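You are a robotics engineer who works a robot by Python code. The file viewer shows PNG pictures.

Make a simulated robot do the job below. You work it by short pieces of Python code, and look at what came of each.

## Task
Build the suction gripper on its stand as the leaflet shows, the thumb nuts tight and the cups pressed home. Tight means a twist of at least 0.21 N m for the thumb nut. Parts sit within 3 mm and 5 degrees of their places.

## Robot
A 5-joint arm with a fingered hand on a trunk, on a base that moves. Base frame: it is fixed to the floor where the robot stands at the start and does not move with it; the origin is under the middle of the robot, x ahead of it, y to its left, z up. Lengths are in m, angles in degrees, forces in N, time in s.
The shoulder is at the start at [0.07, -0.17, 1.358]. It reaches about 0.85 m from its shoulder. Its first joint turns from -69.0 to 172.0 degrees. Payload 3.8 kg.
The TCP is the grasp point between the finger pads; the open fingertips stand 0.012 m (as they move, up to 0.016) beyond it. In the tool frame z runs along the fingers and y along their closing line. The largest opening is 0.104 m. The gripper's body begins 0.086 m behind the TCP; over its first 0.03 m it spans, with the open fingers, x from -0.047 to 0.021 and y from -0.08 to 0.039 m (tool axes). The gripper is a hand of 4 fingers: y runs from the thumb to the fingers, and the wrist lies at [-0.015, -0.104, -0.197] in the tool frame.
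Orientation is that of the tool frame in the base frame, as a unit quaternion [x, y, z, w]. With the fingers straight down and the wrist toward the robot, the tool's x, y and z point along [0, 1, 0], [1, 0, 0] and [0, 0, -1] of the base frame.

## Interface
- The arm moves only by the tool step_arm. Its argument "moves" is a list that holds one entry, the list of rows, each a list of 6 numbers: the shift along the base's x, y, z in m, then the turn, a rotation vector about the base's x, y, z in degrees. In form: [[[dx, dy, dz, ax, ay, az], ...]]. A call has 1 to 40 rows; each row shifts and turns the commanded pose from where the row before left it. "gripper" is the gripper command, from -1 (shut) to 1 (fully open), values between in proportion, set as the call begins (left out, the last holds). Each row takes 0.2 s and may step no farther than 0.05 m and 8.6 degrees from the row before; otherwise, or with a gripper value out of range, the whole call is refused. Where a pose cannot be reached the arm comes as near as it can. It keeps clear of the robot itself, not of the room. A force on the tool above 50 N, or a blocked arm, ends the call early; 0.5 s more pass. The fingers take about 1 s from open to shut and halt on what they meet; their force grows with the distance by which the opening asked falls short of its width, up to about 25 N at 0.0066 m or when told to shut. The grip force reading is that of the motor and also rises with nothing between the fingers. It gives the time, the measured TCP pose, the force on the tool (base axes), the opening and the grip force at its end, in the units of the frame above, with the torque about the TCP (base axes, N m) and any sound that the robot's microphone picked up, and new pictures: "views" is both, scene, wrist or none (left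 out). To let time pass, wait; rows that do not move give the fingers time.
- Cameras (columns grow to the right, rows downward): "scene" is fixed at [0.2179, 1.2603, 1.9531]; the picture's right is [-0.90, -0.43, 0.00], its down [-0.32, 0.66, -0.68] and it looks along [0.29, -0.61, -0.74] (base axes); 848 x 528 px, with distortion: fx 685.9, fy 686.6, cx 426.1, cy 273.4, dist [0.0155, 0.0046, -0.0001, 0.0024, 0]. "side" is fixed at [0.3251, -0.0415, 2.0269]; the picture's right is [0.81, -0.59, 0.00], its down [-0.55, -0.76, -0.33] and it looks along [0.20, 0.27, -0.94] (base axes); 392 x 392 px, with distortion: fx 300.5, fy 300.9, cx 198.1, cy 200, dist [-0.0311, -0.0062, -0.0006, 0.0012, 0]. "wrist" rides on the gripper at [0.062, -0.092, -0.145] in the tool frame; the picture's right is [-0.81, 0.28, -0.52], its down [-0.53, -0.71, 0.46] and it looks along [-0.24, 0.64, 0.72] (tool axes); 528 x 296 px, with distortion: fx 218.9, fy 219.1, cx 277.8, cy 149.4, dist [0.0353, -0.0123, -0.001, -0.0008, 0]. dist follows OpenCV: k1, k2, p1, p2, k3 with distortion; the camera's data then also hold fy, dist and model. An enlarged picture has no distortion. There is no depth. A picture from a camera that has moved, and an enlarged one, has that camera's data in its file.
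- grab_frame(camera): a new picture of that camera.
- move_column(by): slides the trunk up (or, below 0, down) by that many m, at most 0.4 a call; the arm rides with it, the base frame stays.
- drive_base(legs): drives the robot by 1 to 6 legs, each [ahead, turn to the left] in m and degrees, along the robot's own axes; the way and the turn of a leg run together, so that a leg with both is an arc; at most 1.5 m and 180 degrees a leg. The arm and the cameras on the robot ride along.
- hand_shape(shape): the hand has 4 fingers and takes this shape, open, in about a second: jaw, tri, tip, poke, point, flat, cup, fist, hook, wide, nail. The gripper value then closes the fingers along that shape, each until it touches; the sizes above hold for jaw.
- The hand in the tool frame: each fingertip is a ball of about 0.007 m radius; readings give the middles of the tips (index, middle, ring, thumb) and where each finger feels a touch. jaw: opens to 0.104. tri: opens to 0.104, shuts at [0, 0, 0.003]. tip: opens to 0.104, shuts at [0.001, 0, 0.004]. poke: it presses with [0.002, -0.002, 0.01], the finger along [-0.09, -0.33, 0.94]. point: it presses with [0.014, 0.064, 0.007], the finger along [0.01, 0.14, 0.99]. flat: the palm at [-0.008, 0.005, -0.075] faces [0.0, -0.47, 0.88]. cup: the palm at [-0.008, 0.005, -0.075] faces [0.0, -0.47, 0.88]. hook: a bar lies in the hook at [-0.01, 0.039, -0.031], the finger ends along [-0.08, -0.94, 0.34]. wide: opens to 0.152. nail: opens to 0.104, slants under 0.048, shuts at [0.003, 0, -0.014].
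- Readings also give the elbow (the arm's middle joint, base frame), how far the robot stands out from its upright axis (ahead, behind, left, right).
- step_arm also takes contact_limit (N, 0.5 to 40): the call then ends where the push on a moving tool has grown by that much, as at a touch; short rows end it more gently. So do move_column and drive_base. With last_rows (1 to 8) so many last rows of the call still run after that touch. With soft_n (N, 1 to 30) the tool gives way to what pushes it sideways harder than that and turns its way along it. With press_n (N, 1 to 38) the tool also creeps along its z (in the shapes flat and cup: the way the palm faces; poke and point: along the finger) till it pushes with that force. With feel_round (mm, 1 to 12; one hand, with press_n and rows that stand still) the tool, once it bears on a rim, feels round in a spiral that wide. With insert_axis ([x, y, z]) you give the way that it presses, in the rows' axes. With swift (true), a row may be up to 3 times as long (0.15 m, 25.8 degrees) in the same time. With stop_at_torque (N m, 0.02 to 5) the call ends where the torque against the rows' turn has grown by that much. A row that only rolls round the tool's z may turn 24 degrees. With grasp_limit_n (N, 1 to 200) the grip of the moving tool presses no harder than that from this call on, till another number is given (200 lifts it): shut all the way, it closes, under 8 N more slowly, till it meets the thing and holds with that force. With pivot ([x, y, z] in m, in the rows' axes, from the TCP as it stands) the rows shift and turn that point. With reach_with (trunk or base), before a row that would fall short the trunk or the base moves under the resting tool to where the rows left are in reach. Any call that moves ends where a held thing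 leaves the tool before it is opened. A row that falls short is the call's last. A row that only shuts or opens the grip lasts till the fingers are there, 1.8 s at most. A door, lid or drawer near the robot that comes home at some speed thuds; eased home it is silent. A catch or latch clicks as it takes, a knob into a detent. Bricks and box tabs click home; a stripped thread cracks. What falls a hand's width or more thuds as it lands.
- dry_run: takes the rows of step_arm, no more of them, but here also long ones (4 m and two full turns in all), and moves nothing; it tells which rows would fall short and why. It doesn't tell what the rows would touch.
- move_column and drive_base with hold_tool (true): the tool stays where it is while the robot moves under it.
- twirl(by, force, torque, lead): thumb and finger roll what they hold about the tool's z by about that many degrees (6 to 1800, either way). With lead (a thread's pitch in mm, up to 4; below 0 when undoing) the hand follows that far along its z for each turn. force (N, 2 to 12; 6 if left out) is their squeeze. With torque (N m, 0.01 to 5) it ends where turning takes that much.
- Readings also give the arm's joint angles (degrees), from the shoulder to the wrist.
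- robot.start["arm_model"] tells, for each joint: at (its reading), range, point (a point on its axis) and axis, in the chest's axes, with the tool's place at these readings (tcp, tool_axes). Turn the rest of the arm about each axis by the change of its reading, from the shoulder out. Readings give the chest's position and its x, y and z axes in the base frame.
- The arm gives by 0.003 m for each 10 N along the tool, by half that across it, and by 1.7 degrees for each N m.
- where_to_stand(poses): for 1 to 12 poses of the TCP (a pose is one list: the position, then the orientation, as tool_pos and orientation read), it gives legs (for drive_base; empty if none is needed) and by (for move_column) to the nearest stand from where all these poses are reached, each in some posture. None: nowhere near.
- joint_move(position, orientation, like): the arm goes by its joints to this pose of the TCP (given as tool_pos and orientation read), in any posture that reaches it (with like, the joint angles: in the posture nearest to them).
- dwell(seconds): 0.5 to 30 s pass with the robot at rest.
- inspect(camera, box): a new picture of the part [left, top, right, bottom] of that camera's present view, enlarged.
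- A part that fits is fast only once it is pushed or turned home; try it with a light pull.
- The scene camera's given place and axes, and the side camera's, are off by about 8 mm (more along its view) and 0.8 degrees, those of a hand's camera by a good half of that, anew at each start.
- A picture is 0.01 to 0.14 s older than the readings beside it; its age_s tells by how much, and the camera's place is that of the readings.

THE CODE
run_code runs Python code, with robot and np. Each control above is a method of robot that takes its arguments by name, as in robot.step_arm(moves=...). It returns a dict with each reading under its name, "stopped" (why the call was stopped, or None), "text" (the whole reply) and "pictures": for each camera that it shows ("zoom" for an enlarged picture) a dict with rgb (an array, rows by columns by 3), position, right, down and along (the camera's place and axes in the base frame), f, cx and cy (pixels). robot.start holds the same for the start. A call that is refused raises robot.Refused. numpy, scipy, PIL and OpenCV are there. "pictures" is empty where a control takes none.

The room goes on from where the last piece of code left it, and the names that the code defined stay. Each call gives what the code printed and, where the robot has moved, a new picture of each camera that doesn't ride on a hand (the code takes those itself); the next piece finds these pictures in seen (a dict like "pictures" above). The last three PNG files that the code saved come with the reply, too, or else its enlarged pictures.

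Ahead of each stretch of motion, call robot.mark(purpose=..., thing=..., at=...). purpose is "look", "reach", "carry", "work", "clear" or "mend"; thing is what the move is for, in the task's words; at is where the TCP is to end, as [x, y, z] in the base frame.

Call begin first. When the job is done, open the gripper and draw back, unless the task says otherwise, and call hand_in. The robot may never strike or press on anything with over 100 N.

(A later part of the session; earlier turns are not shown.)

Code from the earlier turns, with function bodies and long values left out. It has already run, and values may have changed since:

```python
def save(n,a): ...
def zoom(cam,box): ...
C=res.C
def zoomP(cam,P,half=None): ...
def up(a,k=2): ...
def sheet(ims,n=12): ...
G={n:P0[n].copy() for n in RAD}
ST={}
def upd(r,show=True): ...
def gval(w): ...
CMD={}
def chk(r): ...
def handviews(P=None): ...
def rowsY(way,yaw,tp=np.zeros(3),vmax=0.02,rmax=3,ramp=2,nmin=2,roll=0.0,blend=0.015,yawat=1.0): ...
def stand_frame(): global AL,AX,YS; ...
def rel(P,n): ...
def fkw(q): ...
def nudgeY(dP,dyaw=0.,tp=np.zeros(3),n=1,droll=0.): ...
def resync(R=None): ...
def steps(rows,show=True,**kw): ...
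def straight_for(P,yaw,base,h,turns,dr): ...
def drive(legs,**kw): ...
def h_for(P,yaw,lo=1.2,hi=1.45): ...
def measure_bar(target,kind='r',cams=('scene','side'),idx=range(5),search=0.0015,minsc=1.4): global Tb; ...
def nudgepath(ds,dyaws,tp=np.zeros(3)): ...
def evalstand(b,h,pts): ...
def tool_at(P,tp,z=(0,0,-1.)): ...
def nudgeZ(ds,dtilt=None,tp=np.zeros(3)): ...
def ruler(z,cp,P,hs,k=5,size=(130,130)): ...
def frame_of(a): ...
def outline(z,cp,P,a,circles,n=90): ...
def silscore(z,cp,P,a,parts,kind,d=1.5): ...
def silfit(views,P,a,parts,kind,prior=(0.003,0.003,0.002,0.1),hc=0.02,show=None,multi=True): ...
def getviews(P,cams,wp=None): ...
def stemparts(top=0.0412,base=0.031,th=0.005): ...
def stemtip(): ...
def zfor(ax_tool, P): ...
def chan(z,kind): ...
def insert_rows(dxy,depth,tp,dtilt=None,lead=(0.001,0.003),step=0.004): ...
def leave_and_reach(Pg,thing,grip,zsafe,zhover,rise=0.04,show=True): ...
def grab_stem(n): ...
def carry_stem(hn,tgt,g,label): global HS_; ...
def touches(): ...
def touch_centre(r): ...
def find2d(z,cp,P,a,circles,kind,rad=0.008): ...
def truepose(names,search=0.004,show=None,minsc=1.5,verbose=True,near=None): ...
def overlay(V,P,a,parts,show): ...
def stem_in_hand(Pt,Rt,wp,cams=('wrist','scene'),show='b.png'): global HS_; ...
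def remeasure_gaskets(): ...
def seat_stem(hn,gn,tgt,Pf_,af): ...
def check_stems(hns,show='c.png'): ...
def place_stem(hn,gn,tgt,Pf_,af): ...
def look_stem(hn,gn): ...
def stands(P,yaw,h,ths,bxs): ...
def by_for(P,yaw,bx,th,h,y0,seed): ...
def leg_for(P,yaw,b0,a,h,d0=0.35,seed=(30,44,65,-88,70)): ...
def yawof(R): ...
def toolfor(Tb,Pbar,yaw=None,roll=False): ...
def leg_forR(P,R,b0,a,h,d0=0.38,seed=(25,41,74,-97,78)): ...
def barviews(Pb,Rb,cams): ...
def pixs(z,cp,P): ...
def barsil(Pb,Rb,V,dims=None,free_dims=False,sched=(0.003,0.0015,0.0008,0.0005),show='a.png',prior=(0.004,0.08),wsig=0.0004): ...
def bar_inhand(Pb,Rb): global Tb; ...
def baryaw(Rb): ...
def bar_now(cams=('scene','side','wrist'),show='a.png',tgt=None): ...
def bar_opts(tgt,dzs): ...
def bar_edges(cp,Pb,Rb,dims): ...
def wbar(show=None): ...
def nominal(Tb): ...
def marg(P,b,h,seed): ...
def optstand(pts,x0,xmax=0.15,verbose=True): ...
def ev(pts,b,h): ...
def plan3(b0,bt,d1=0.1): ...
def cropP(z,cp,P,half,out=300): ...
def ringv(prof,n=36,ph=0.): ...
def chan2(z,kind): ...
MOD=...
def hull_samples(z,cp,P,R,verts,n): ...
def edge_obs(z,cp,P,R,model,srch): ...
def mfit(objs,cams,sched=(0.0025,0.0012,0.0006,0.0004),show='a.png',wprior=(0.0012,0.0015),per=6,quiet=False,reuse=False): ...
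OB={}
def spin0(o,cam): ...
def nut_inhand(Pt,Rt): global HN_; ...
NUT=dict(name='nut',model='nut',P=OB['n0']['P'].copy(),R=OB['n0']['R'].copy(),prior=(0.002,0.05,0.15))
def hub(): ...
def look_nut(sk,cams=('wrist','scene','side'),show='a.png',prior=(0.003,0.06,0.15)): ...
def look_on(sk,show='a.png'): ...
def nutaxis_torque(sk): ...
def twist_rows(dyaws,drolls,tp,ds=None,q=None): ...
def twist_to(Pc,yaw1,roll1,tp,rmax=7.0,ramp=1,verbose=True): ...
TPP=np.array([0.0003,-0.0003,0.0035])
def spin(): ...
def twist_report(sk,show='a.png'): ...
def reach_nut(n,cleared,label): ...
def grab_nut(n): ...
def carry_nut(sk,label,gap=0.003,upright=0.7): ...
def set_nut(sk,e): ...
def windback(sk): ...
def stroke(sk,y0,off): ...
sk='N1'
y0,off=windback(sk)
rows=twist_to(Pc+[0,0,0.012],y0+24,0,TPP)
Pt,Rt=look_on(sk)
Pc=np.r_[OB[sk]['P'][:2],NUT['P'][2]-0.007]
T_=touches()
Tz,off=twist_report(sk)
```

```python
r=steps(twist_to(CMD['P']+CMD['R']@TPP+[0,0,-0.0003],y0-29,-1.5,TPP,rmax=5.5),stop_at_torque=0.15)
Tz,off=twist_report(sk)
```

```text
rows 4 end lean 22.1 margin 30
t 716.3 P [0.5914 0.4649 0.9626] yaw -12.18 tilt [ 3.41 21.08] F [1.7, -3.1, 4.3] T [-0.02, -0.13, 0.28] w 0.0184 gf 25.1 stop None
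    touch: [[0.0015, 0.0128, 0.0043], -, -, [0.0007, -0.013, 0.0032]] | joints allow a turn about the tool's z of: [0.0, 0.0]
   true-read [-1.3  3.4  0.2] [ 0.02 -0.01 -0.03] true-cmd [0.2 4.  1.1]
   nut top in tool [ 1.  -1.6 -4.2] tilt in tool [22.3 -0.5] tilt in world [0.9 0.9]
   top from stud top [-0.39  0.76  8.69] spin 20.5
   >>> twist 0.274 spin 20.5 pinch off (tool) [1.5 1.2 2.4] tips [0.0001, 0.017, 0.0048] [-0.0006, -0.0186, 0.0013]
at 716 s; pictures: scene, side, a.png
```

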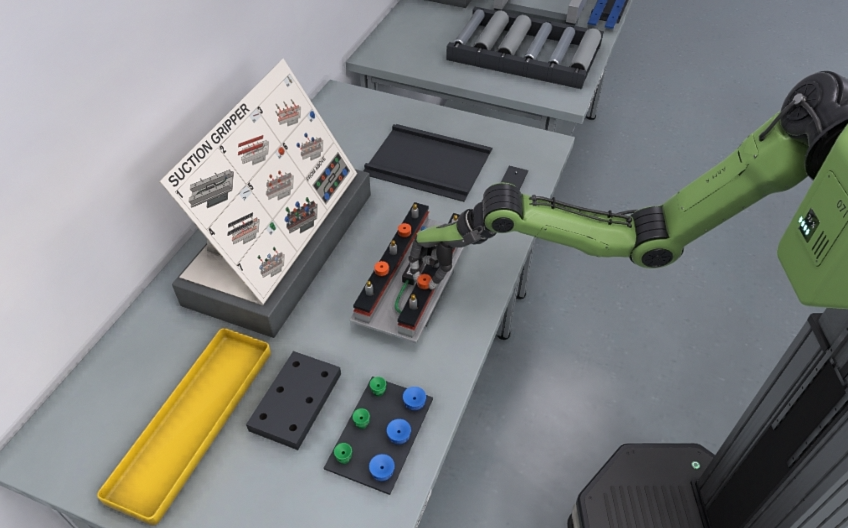

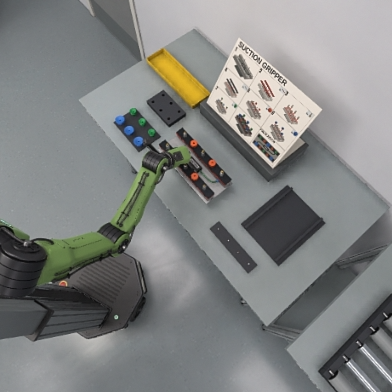

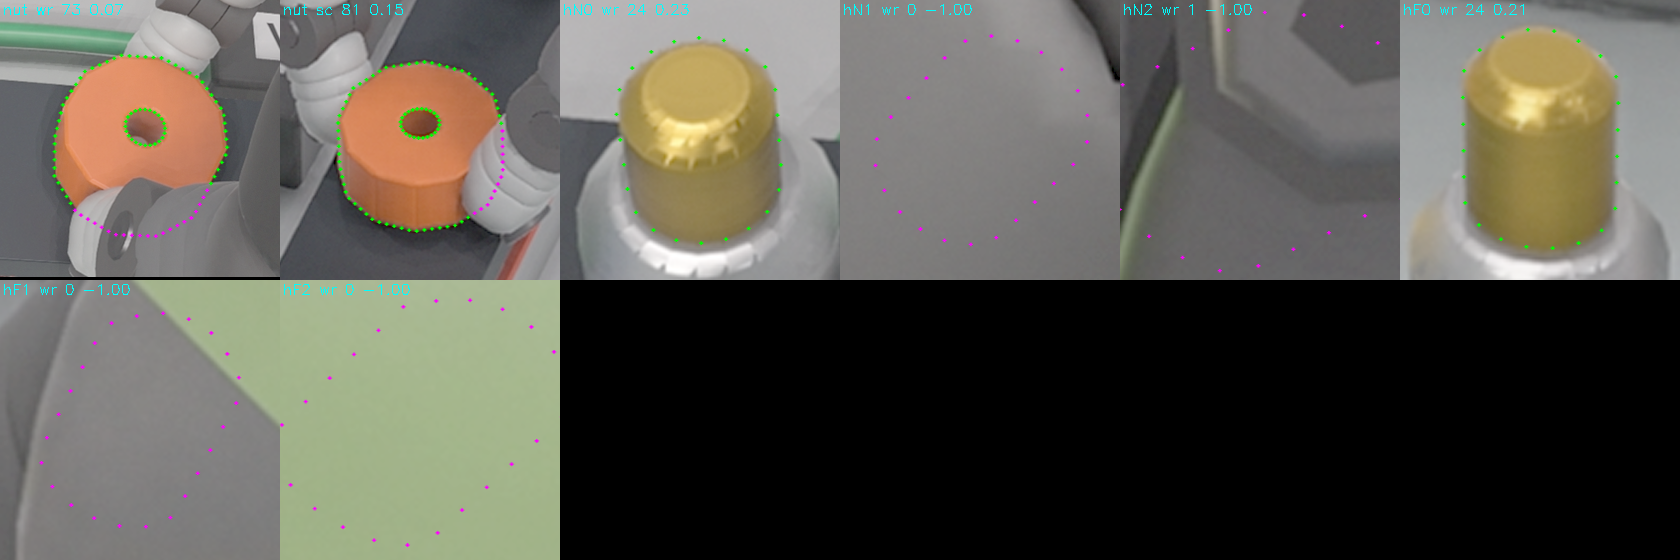

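```python
print(upd(robot.dwell(seconds=0.5),False)['ft_torque'])
ims=[]
for k in('g0','g2','b0','b2'):
    for cam in('scene','side'):
        z=zoomP(cam,G[k]);im,M=cropP(z,C[cam],G[k]-[0,0,0.012],0.032,420);ims.append((np.sqrt(im/255.)*255).astype(np.uint8))
save('a.png',sheet(ims,4))
z=zoom('scene',[240,140,360,260]);save('b.png',up(z['rgb'],1.5) if z['rgb'].shape[0]<700 else z['rgb'])
z=zoom('side',[215,75,290,175]);save('c.png',up(z['rgb'],2.5))
```

```text
[-0.04, -0.15, 0.3]
at 717 s; pictures: scene, side, a.png, b.png, c.png
```

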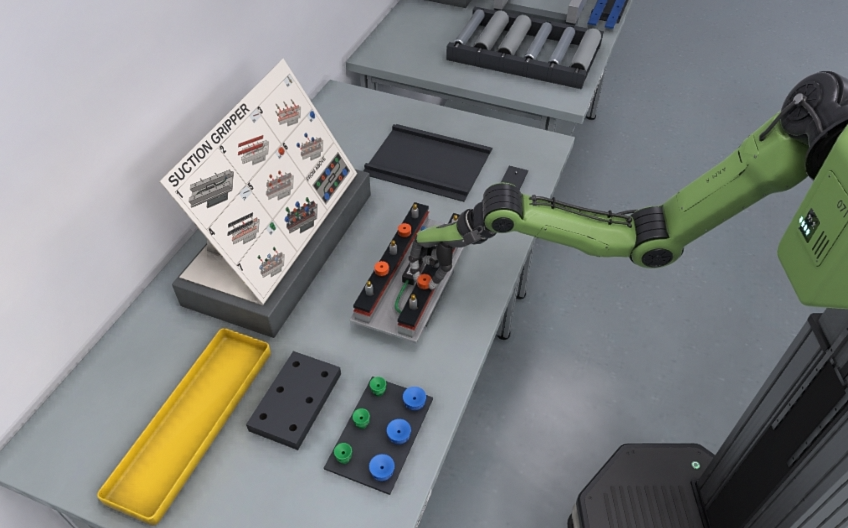

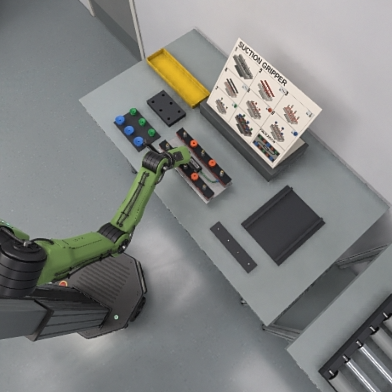

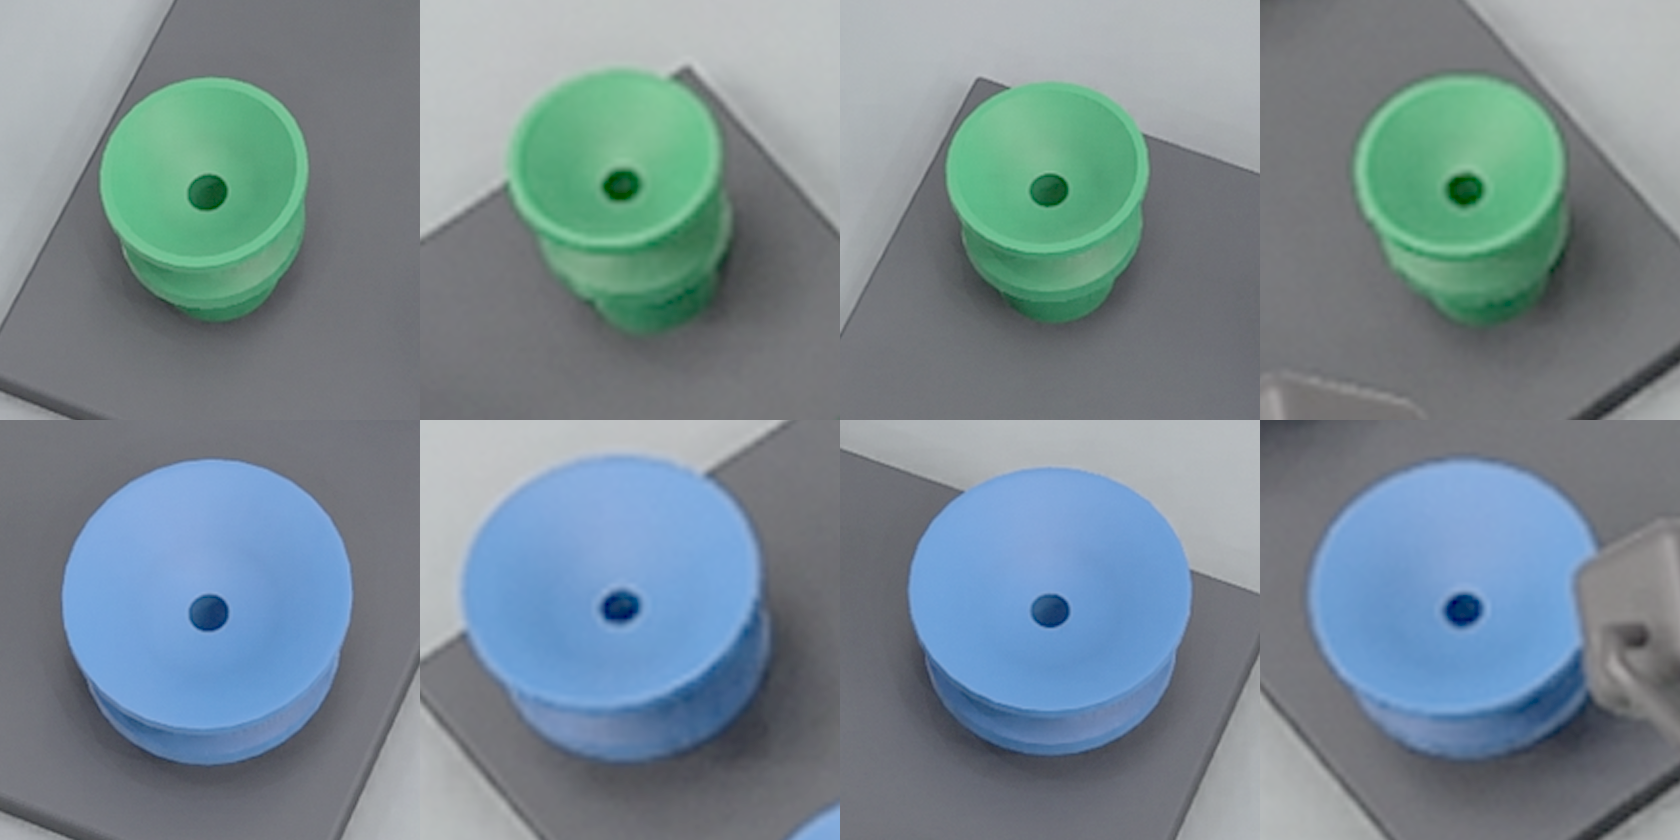

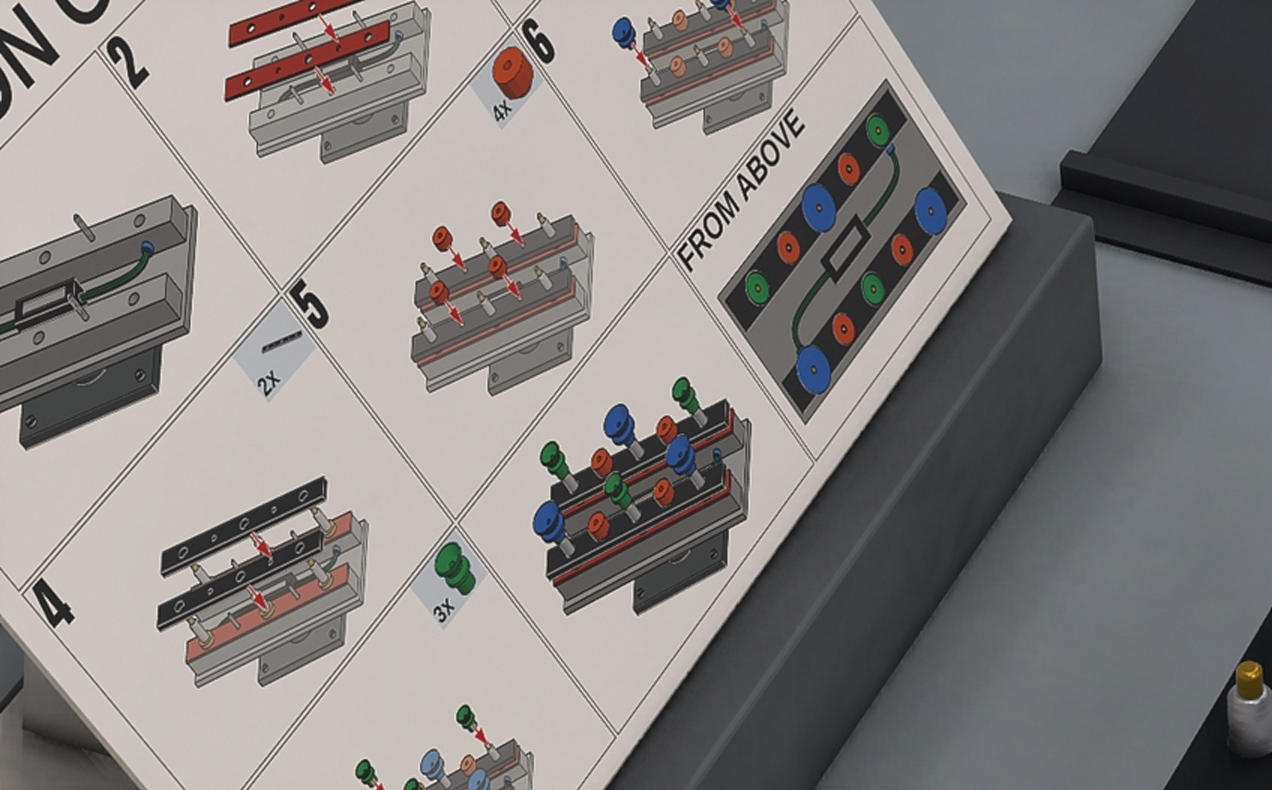

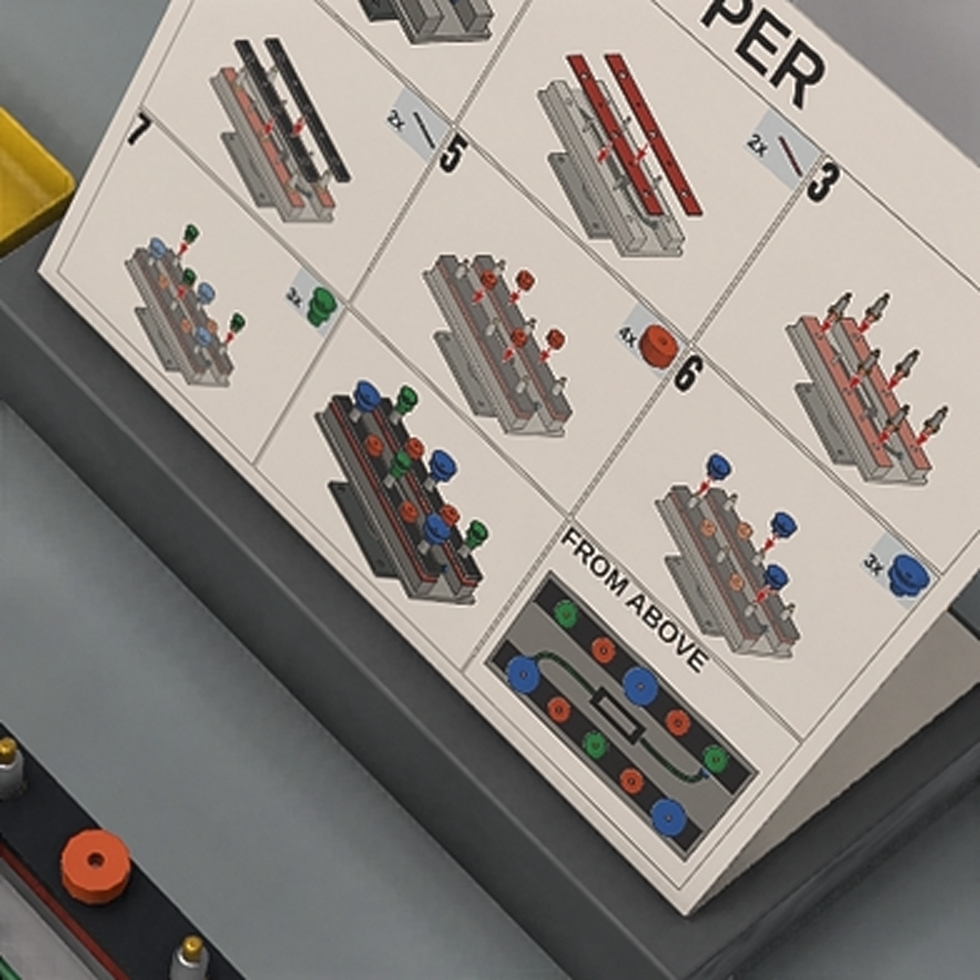

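```python
print(MOD.keys())
for k,v in MOD.items(): print(k,[(len(a[0]),a[1],a[2],a[3] is not None) for a in v])
print({k:(np.round(v['P'],4).tolist()) for k,v in OB.items()})
sc=robot.grab_frame(camera='scene')['pictures']['scene'];sd=robot.grab_frame(camera='side')['pictures']['side']
save('a.png',up(sc['rgb'],2));save('b.png',up(sd['rgb'],3))
zs=zoomP('scene',np.array([0.545,0.74,0.875]));save('c.png',up(zs['rgb'],2))
```

```text
dict_keys(['barb', 'stud', 'nut'])
barb [(108, 'brass', 0.07, False)]
stud [(108, 'light', 0.12, True)]
nut [(24, 'orange', 0.09, False), (36, 'dark', 0.06, False)]
{'hN0': [0.5844, 0.5247, 0.9824], 'hN1': [0.5923, 0.4098, 0.9822], 'hN2': [0.6007, 0.2949, 0.982], 'hF0': [0.6743, 0.531, 0.9824], 'hF1': [0.6824, 0.4161, 0.9823], 'hF2': [0.6906, 0.3011, 0.9821], 'F1': [0.6786, 0.4734, 0.9585], 'F3': [0.6863, 0.3586, 0.9585], 'N1': [0.5889, 0.4672, 0.9585], 'N3': [0.5965, 0.3524, 0.9585], 'n0': [0.5638, 0.1585, 0.8743], 'n1': [0.5744, 0.0756, 0.8741], 'n2': [0.5654, 0.0184, 0.8743], 'n3': [0.5743, -0.0436, 0.8739], 'nutF3': [0.6861, 0.3587, 0.9667], 'nutF1': [0.6783, 0.4737, 0.9669], 'nutN3': [0.5964, 0.3527, 0.9668]}
at 717 s; pictures: a.png, b.png, c.png
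```

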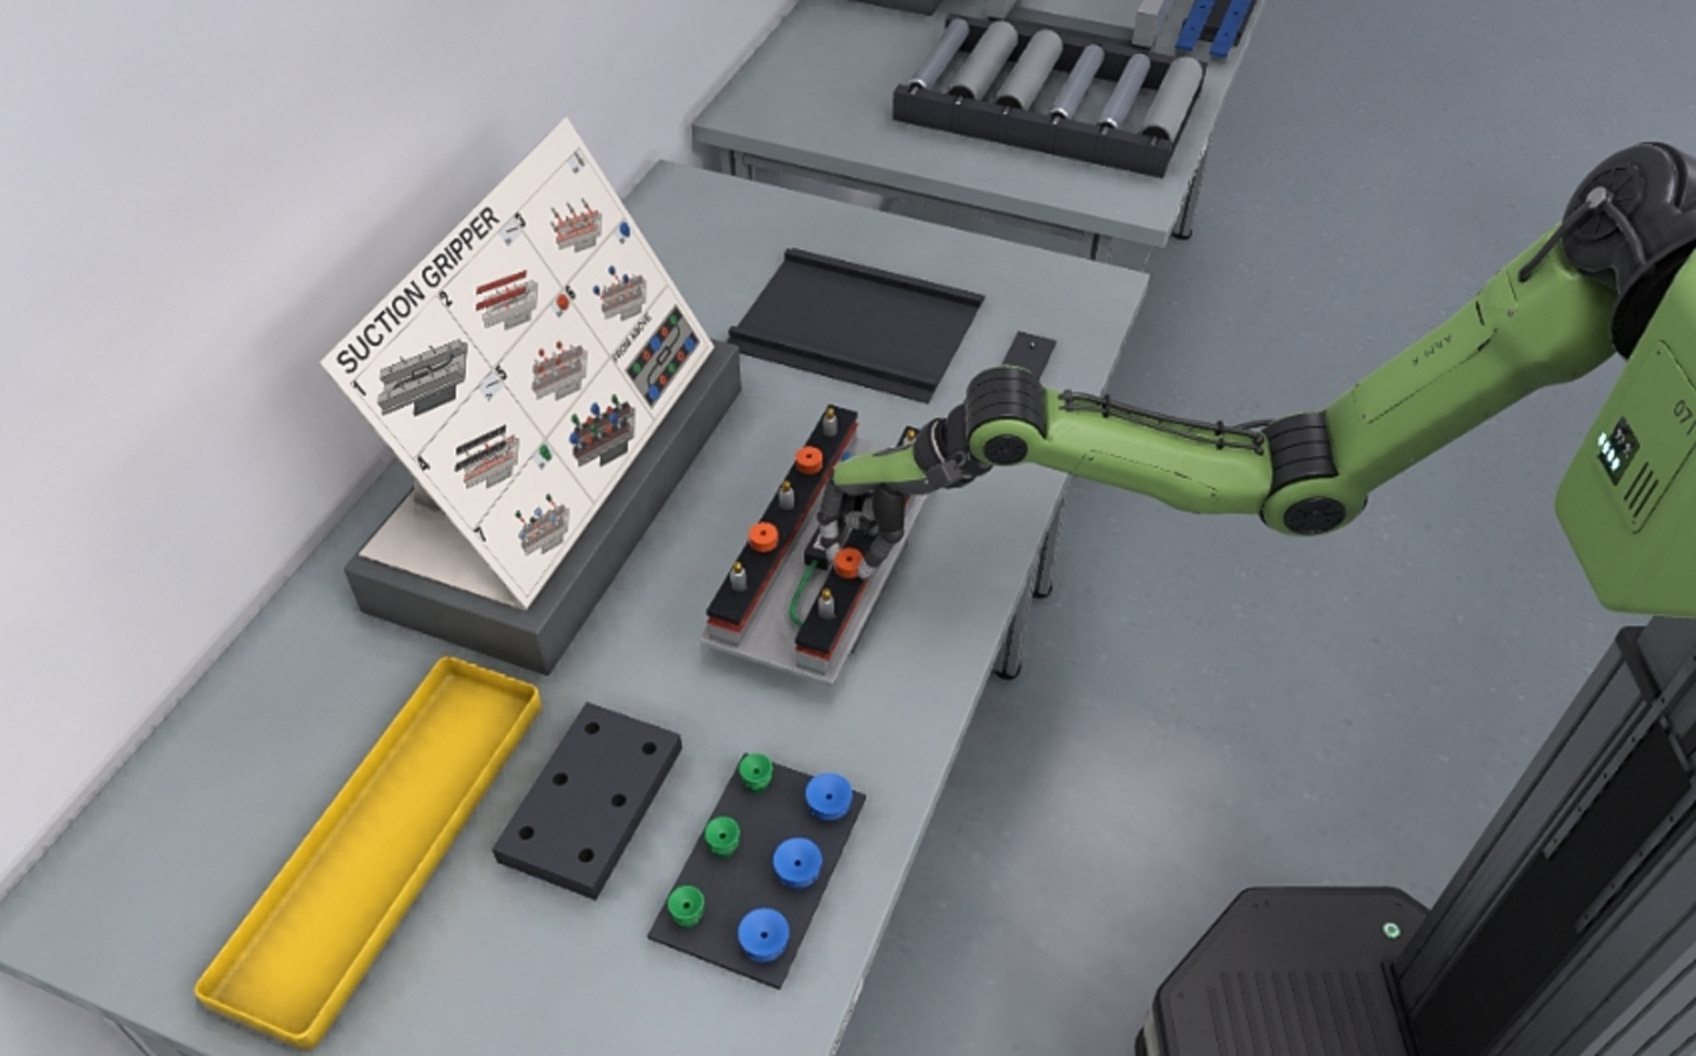

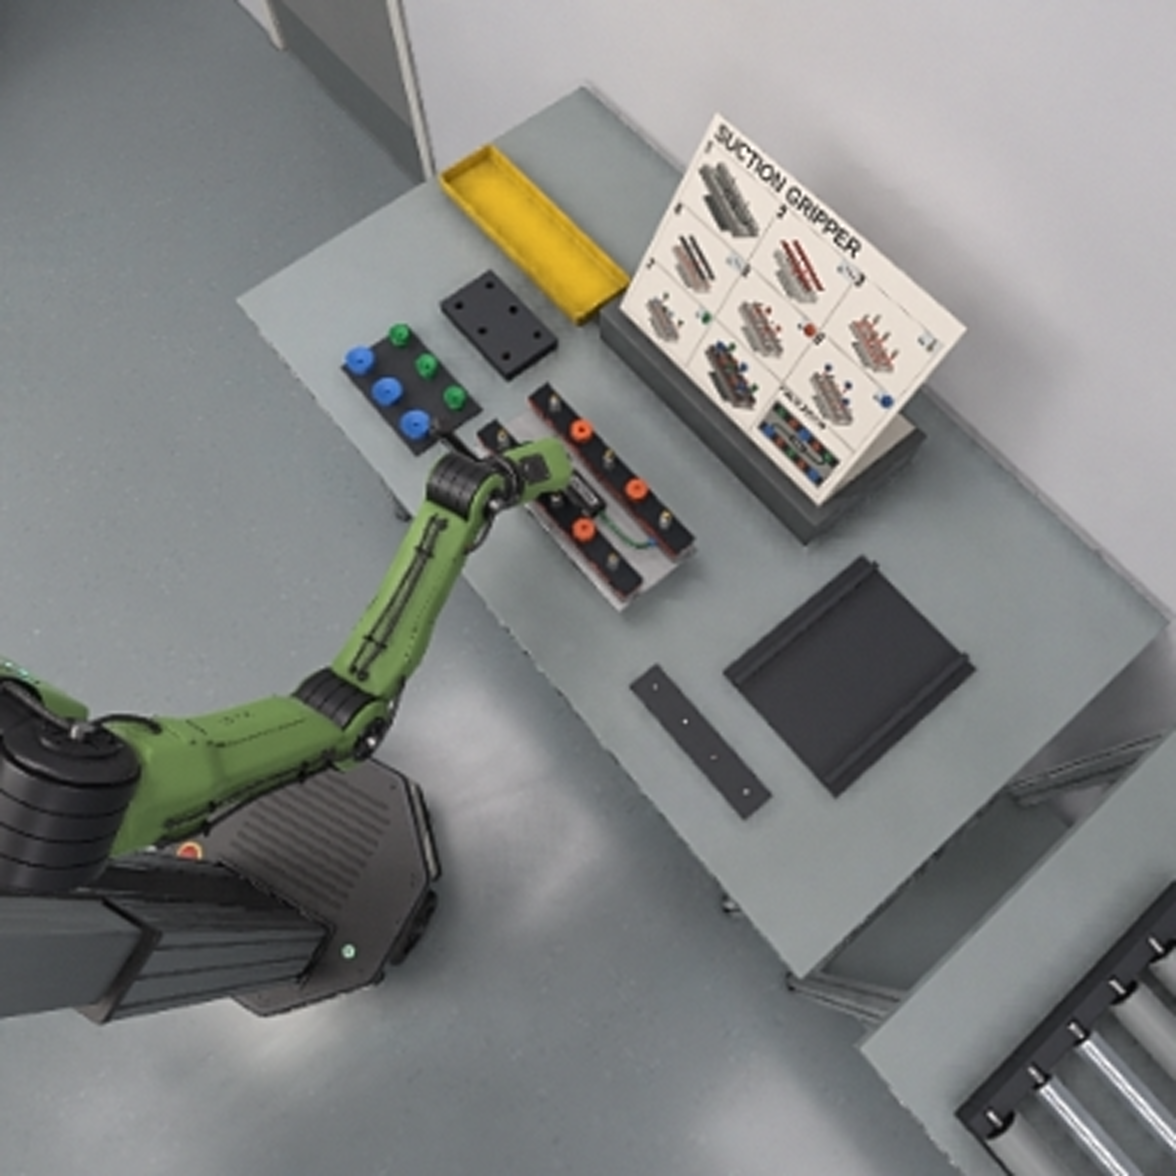

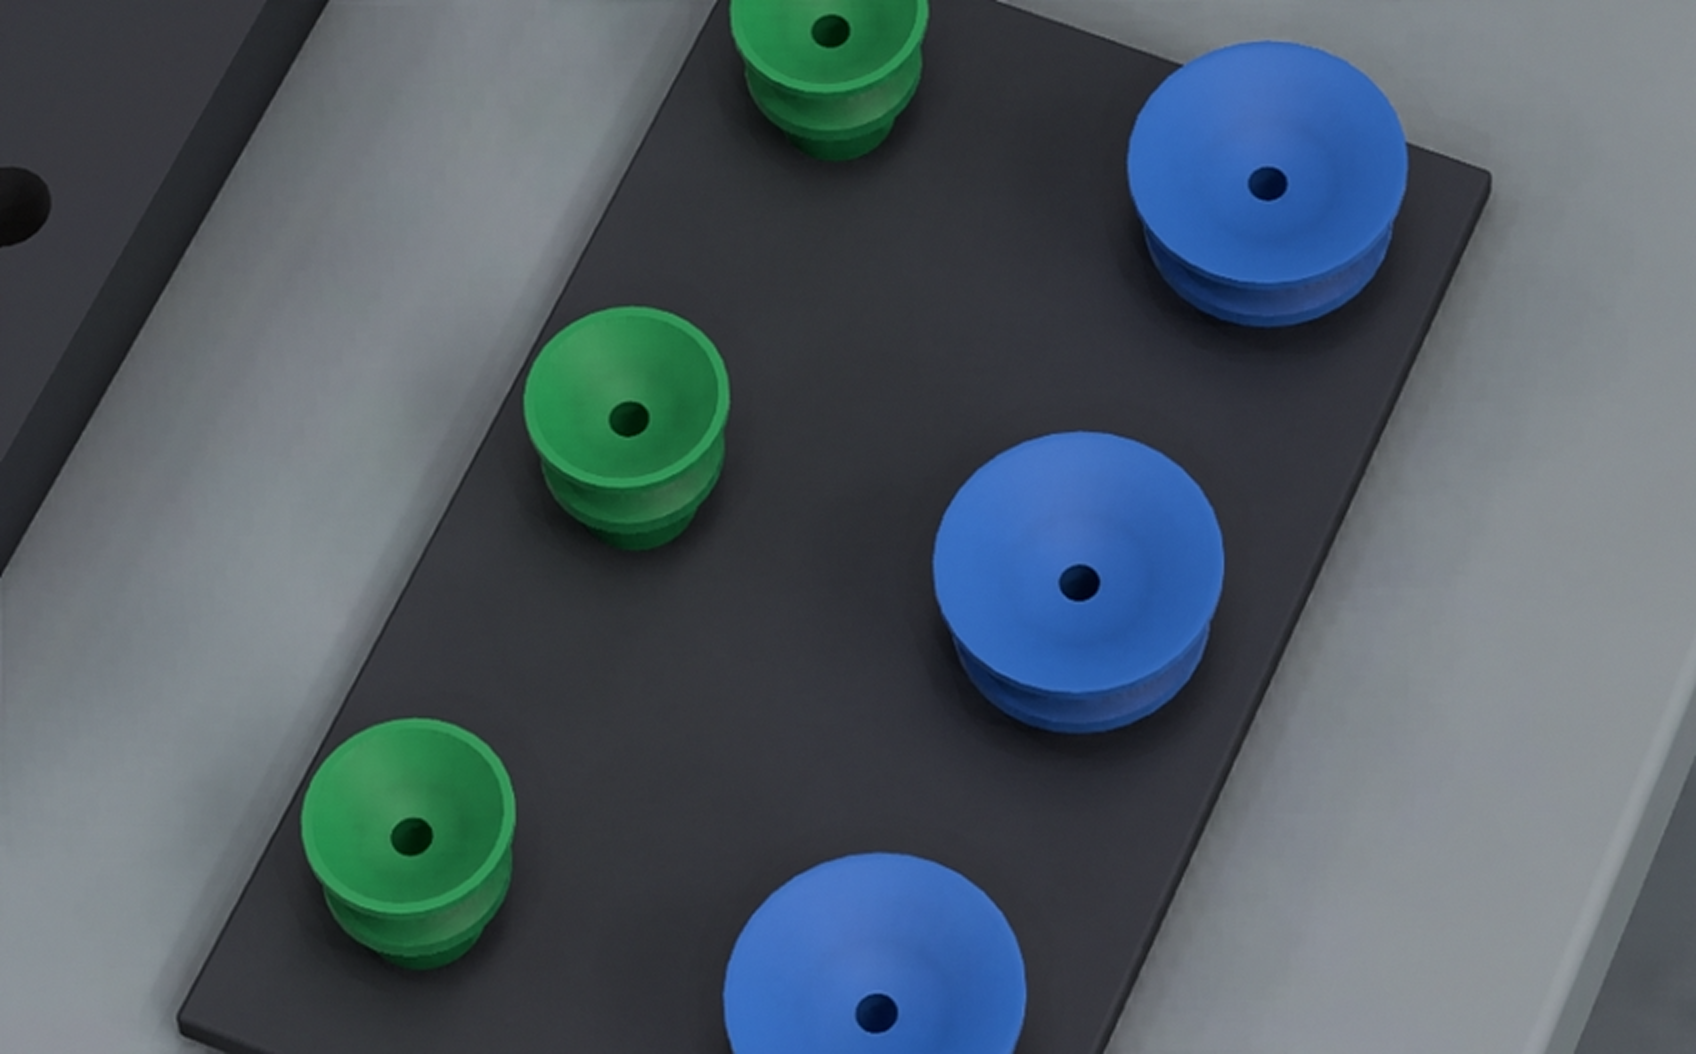

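```python
z1=zoom('scene',[275,105,345,160]);z2=zoom('scene',[270,185,340,240]);z3=zoom('scene',[240,215,310,285])
save('a.png',up(z1['rgb'],2));save('b.png',up(z2['rgb'],2));save('c.png',up(z3['rgb'],2))
```

```text
at 717 s; pictures: a.png, b.png, c.png
```

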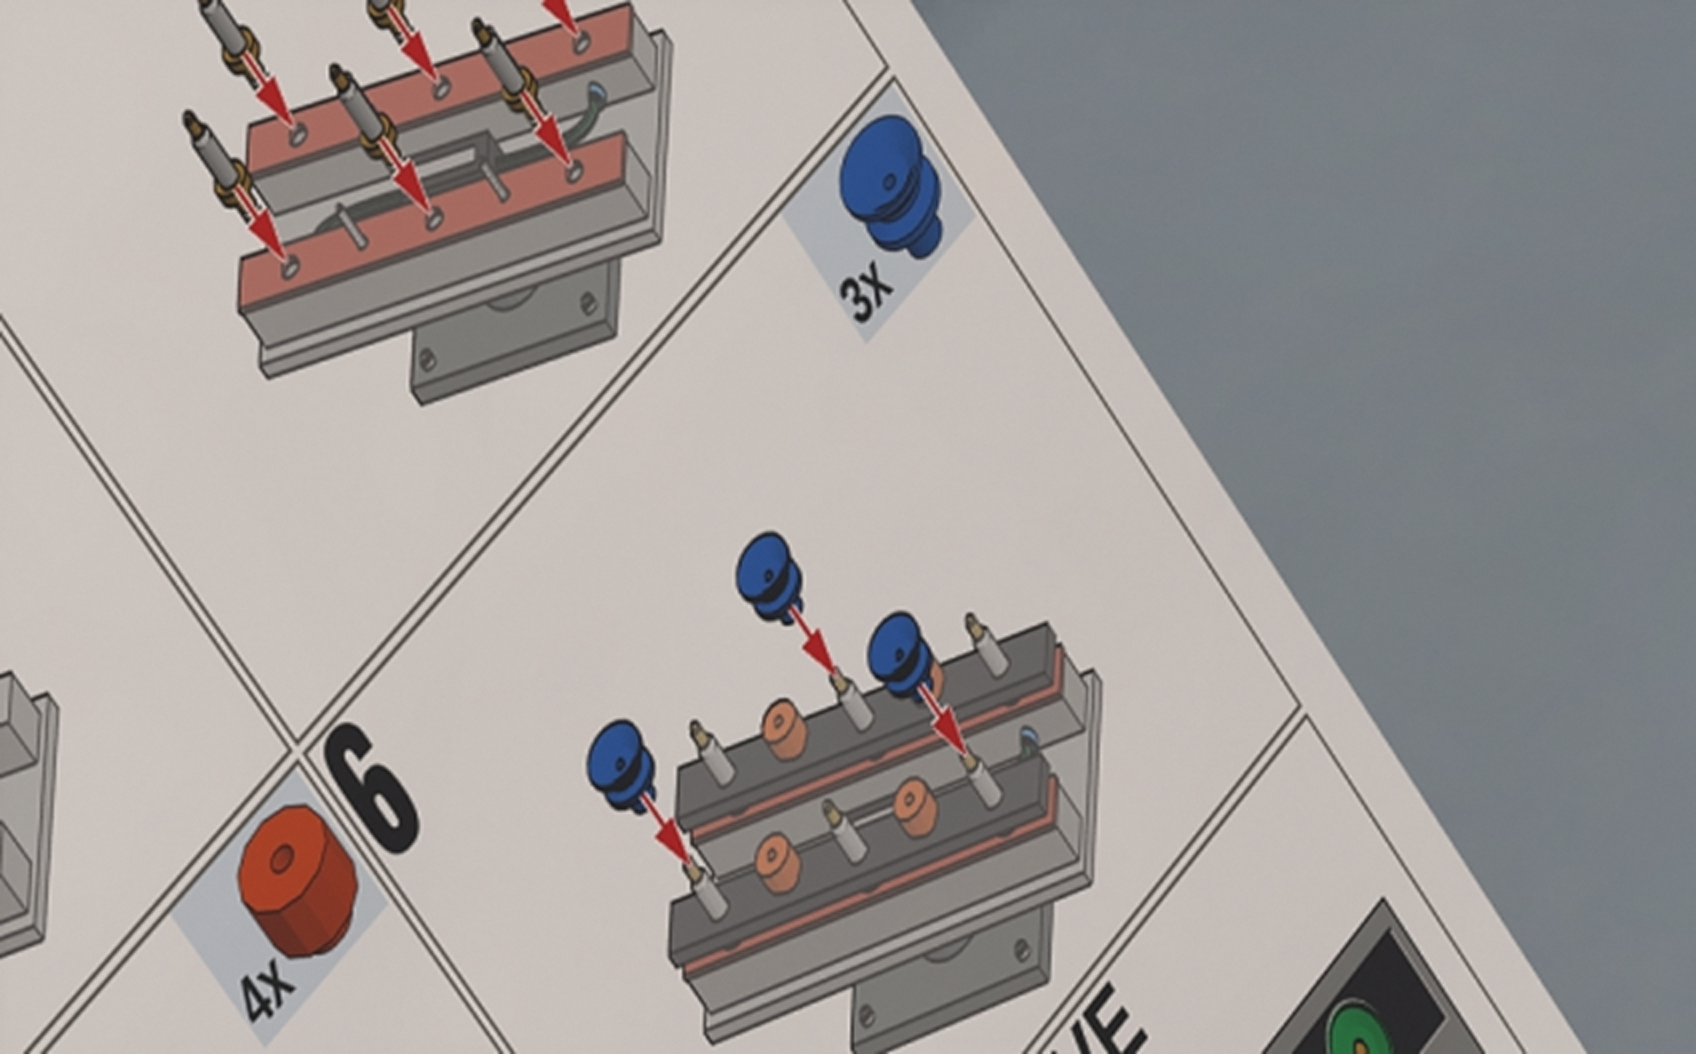

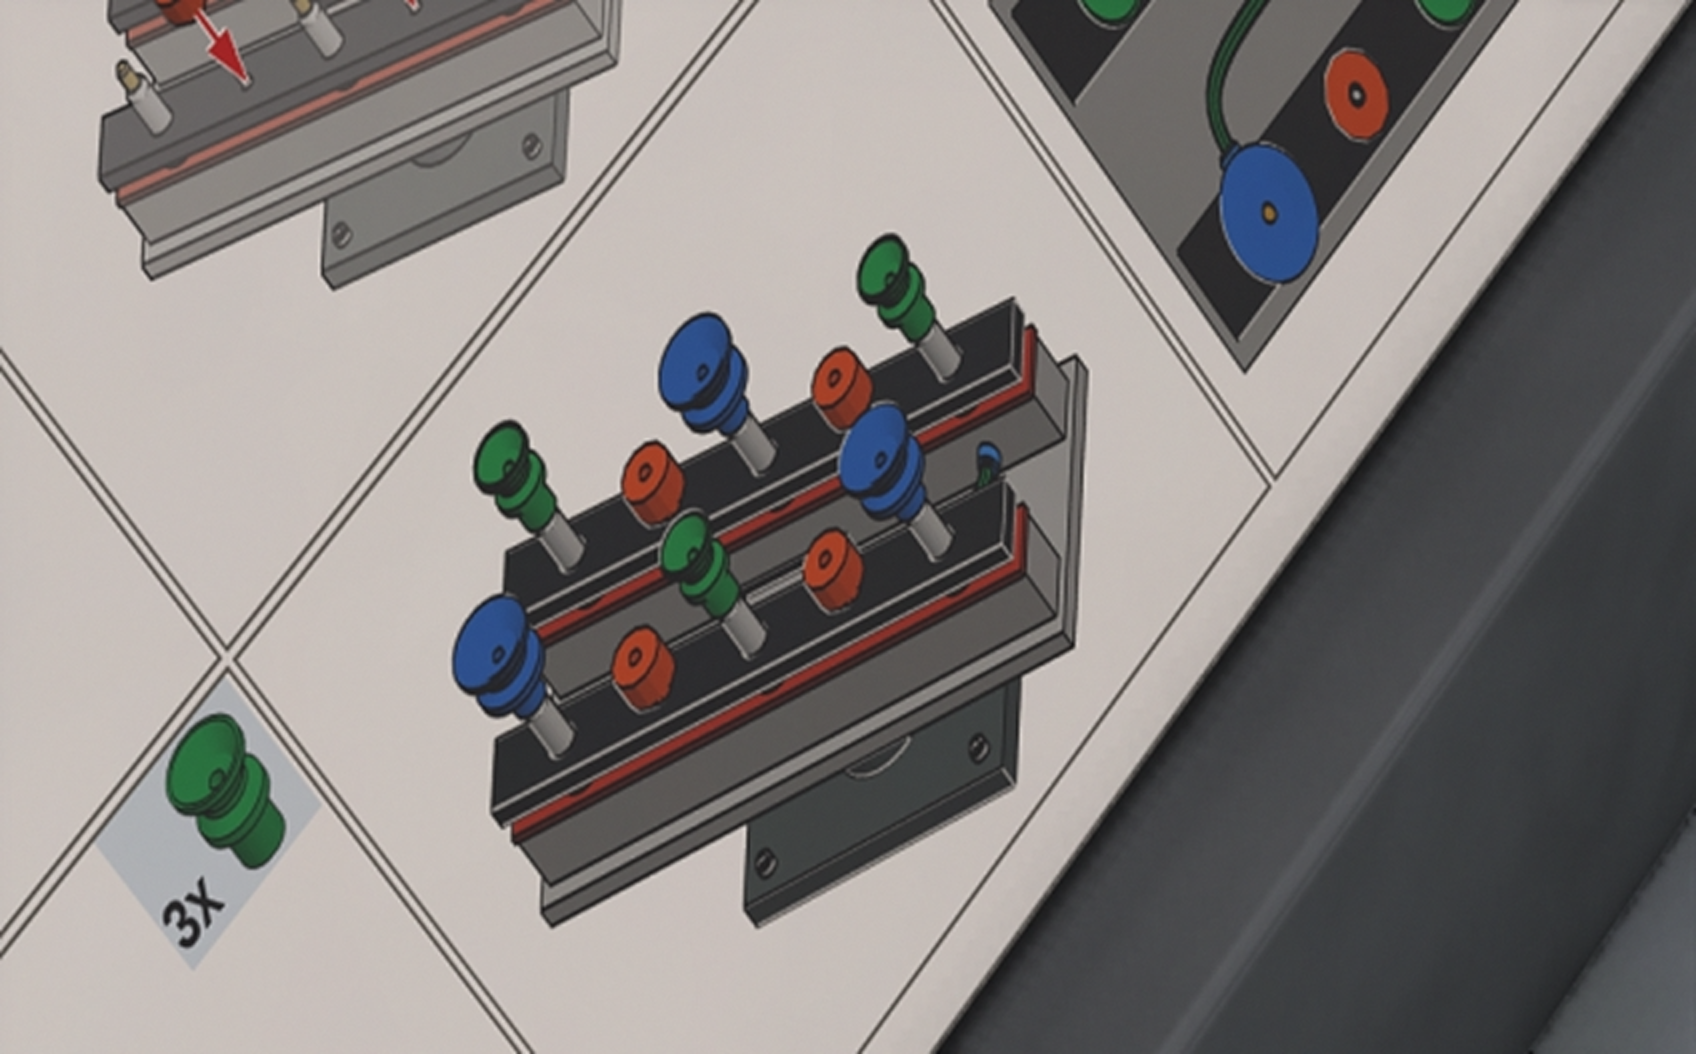

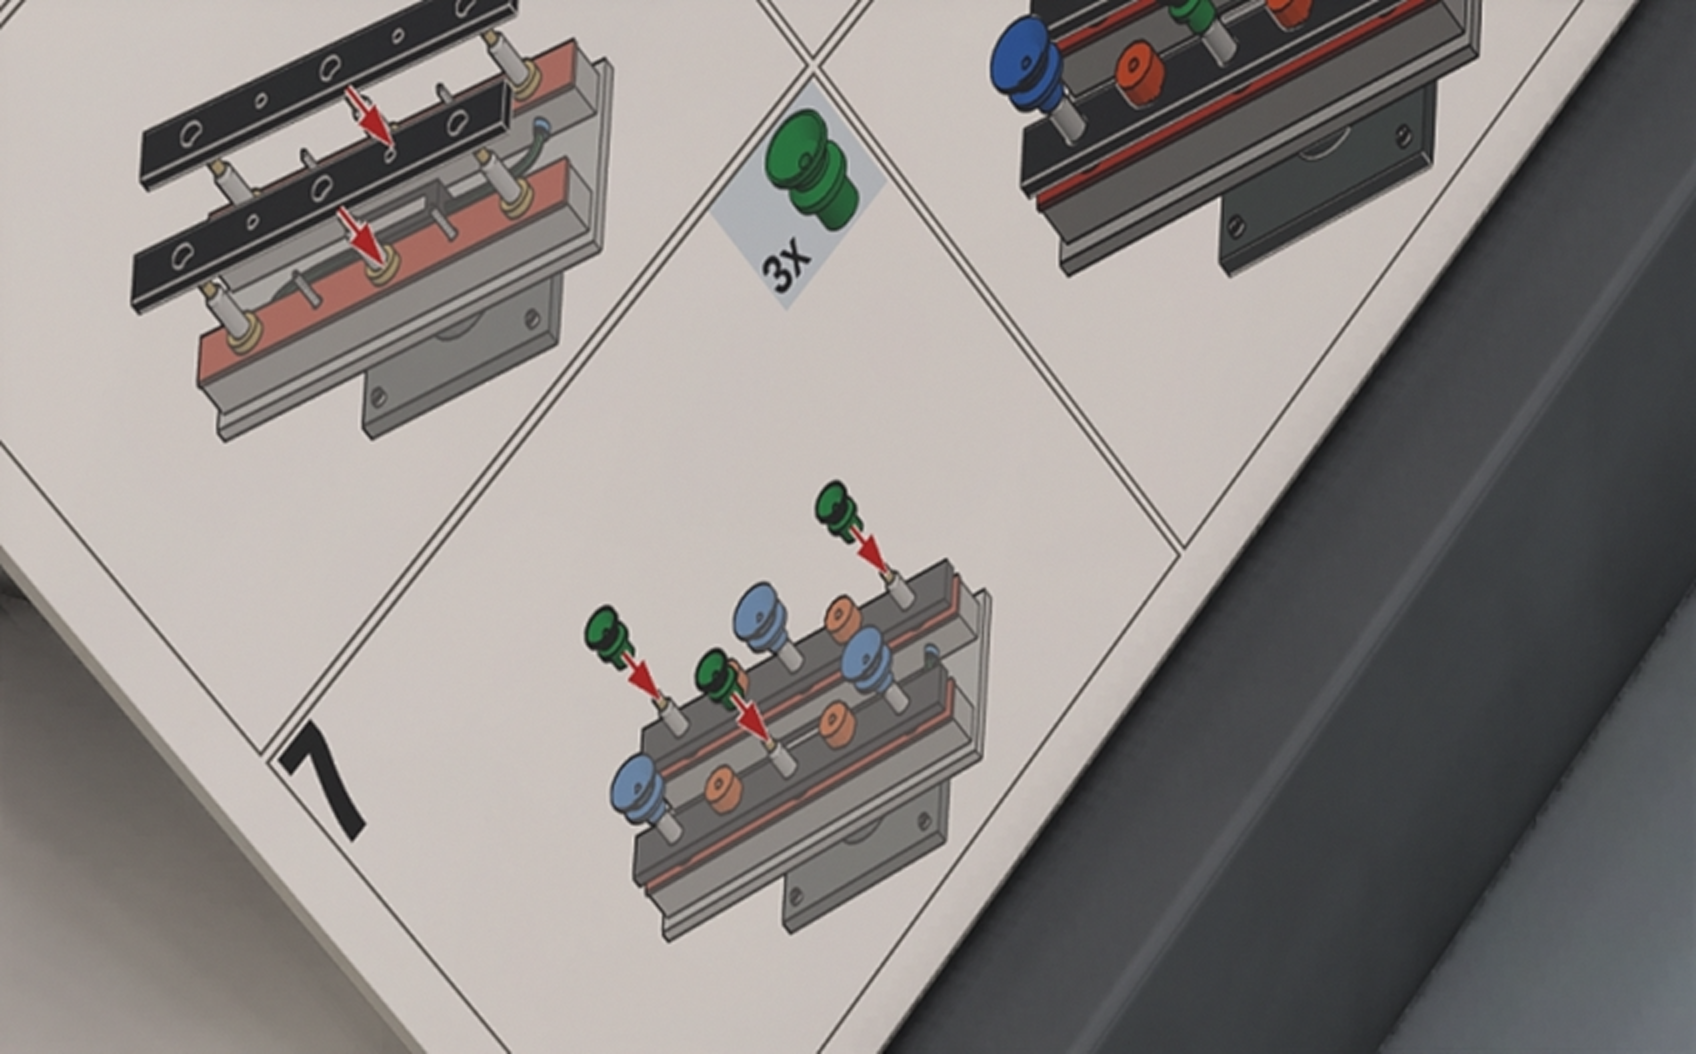

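```python
ims=[]
CZ={}
for k in ['g0','g1','g2','b0','b1','b2']:
    P=np.r_[np.array(G[k])[:2],0.875]
    CZ[k]=(zoomP('scene',P),zoomP('side',P))
    ims.append(cropP(CZ[k][0],C['scene'],P,0.03,420)[0])
for k in ['g0','g1','g2','b0','b1','b2']:
    P=np.r_[np.array(G[k])[:2],0.875]
    ims.append(cropP(CZ[k][1],C['side'],P,0.03,420)[0])
save('a.png',sheet([ims[i] for i in (0,1,2,6,7,8)],3));save('b.png',sheet([ims[i] for i in (3,4,5,9,10,11)],3))
print({k:G[k] for k in CZ});print(C['scene'][0],C['side'][0])
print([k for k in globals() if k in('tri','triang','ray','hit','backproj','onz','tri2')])
```

```text
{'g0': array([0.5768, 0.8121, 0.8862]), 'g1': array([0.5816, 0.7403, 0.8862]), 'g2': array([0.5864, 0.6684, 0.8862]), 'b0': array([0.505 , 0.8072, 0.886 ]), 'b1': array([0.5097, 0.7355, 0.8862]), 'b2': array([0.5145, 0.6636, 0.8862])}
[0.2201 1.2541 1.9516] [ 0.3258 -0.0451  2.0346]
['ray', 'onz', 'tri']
at 717 s; pictures: a.png, b.png
```

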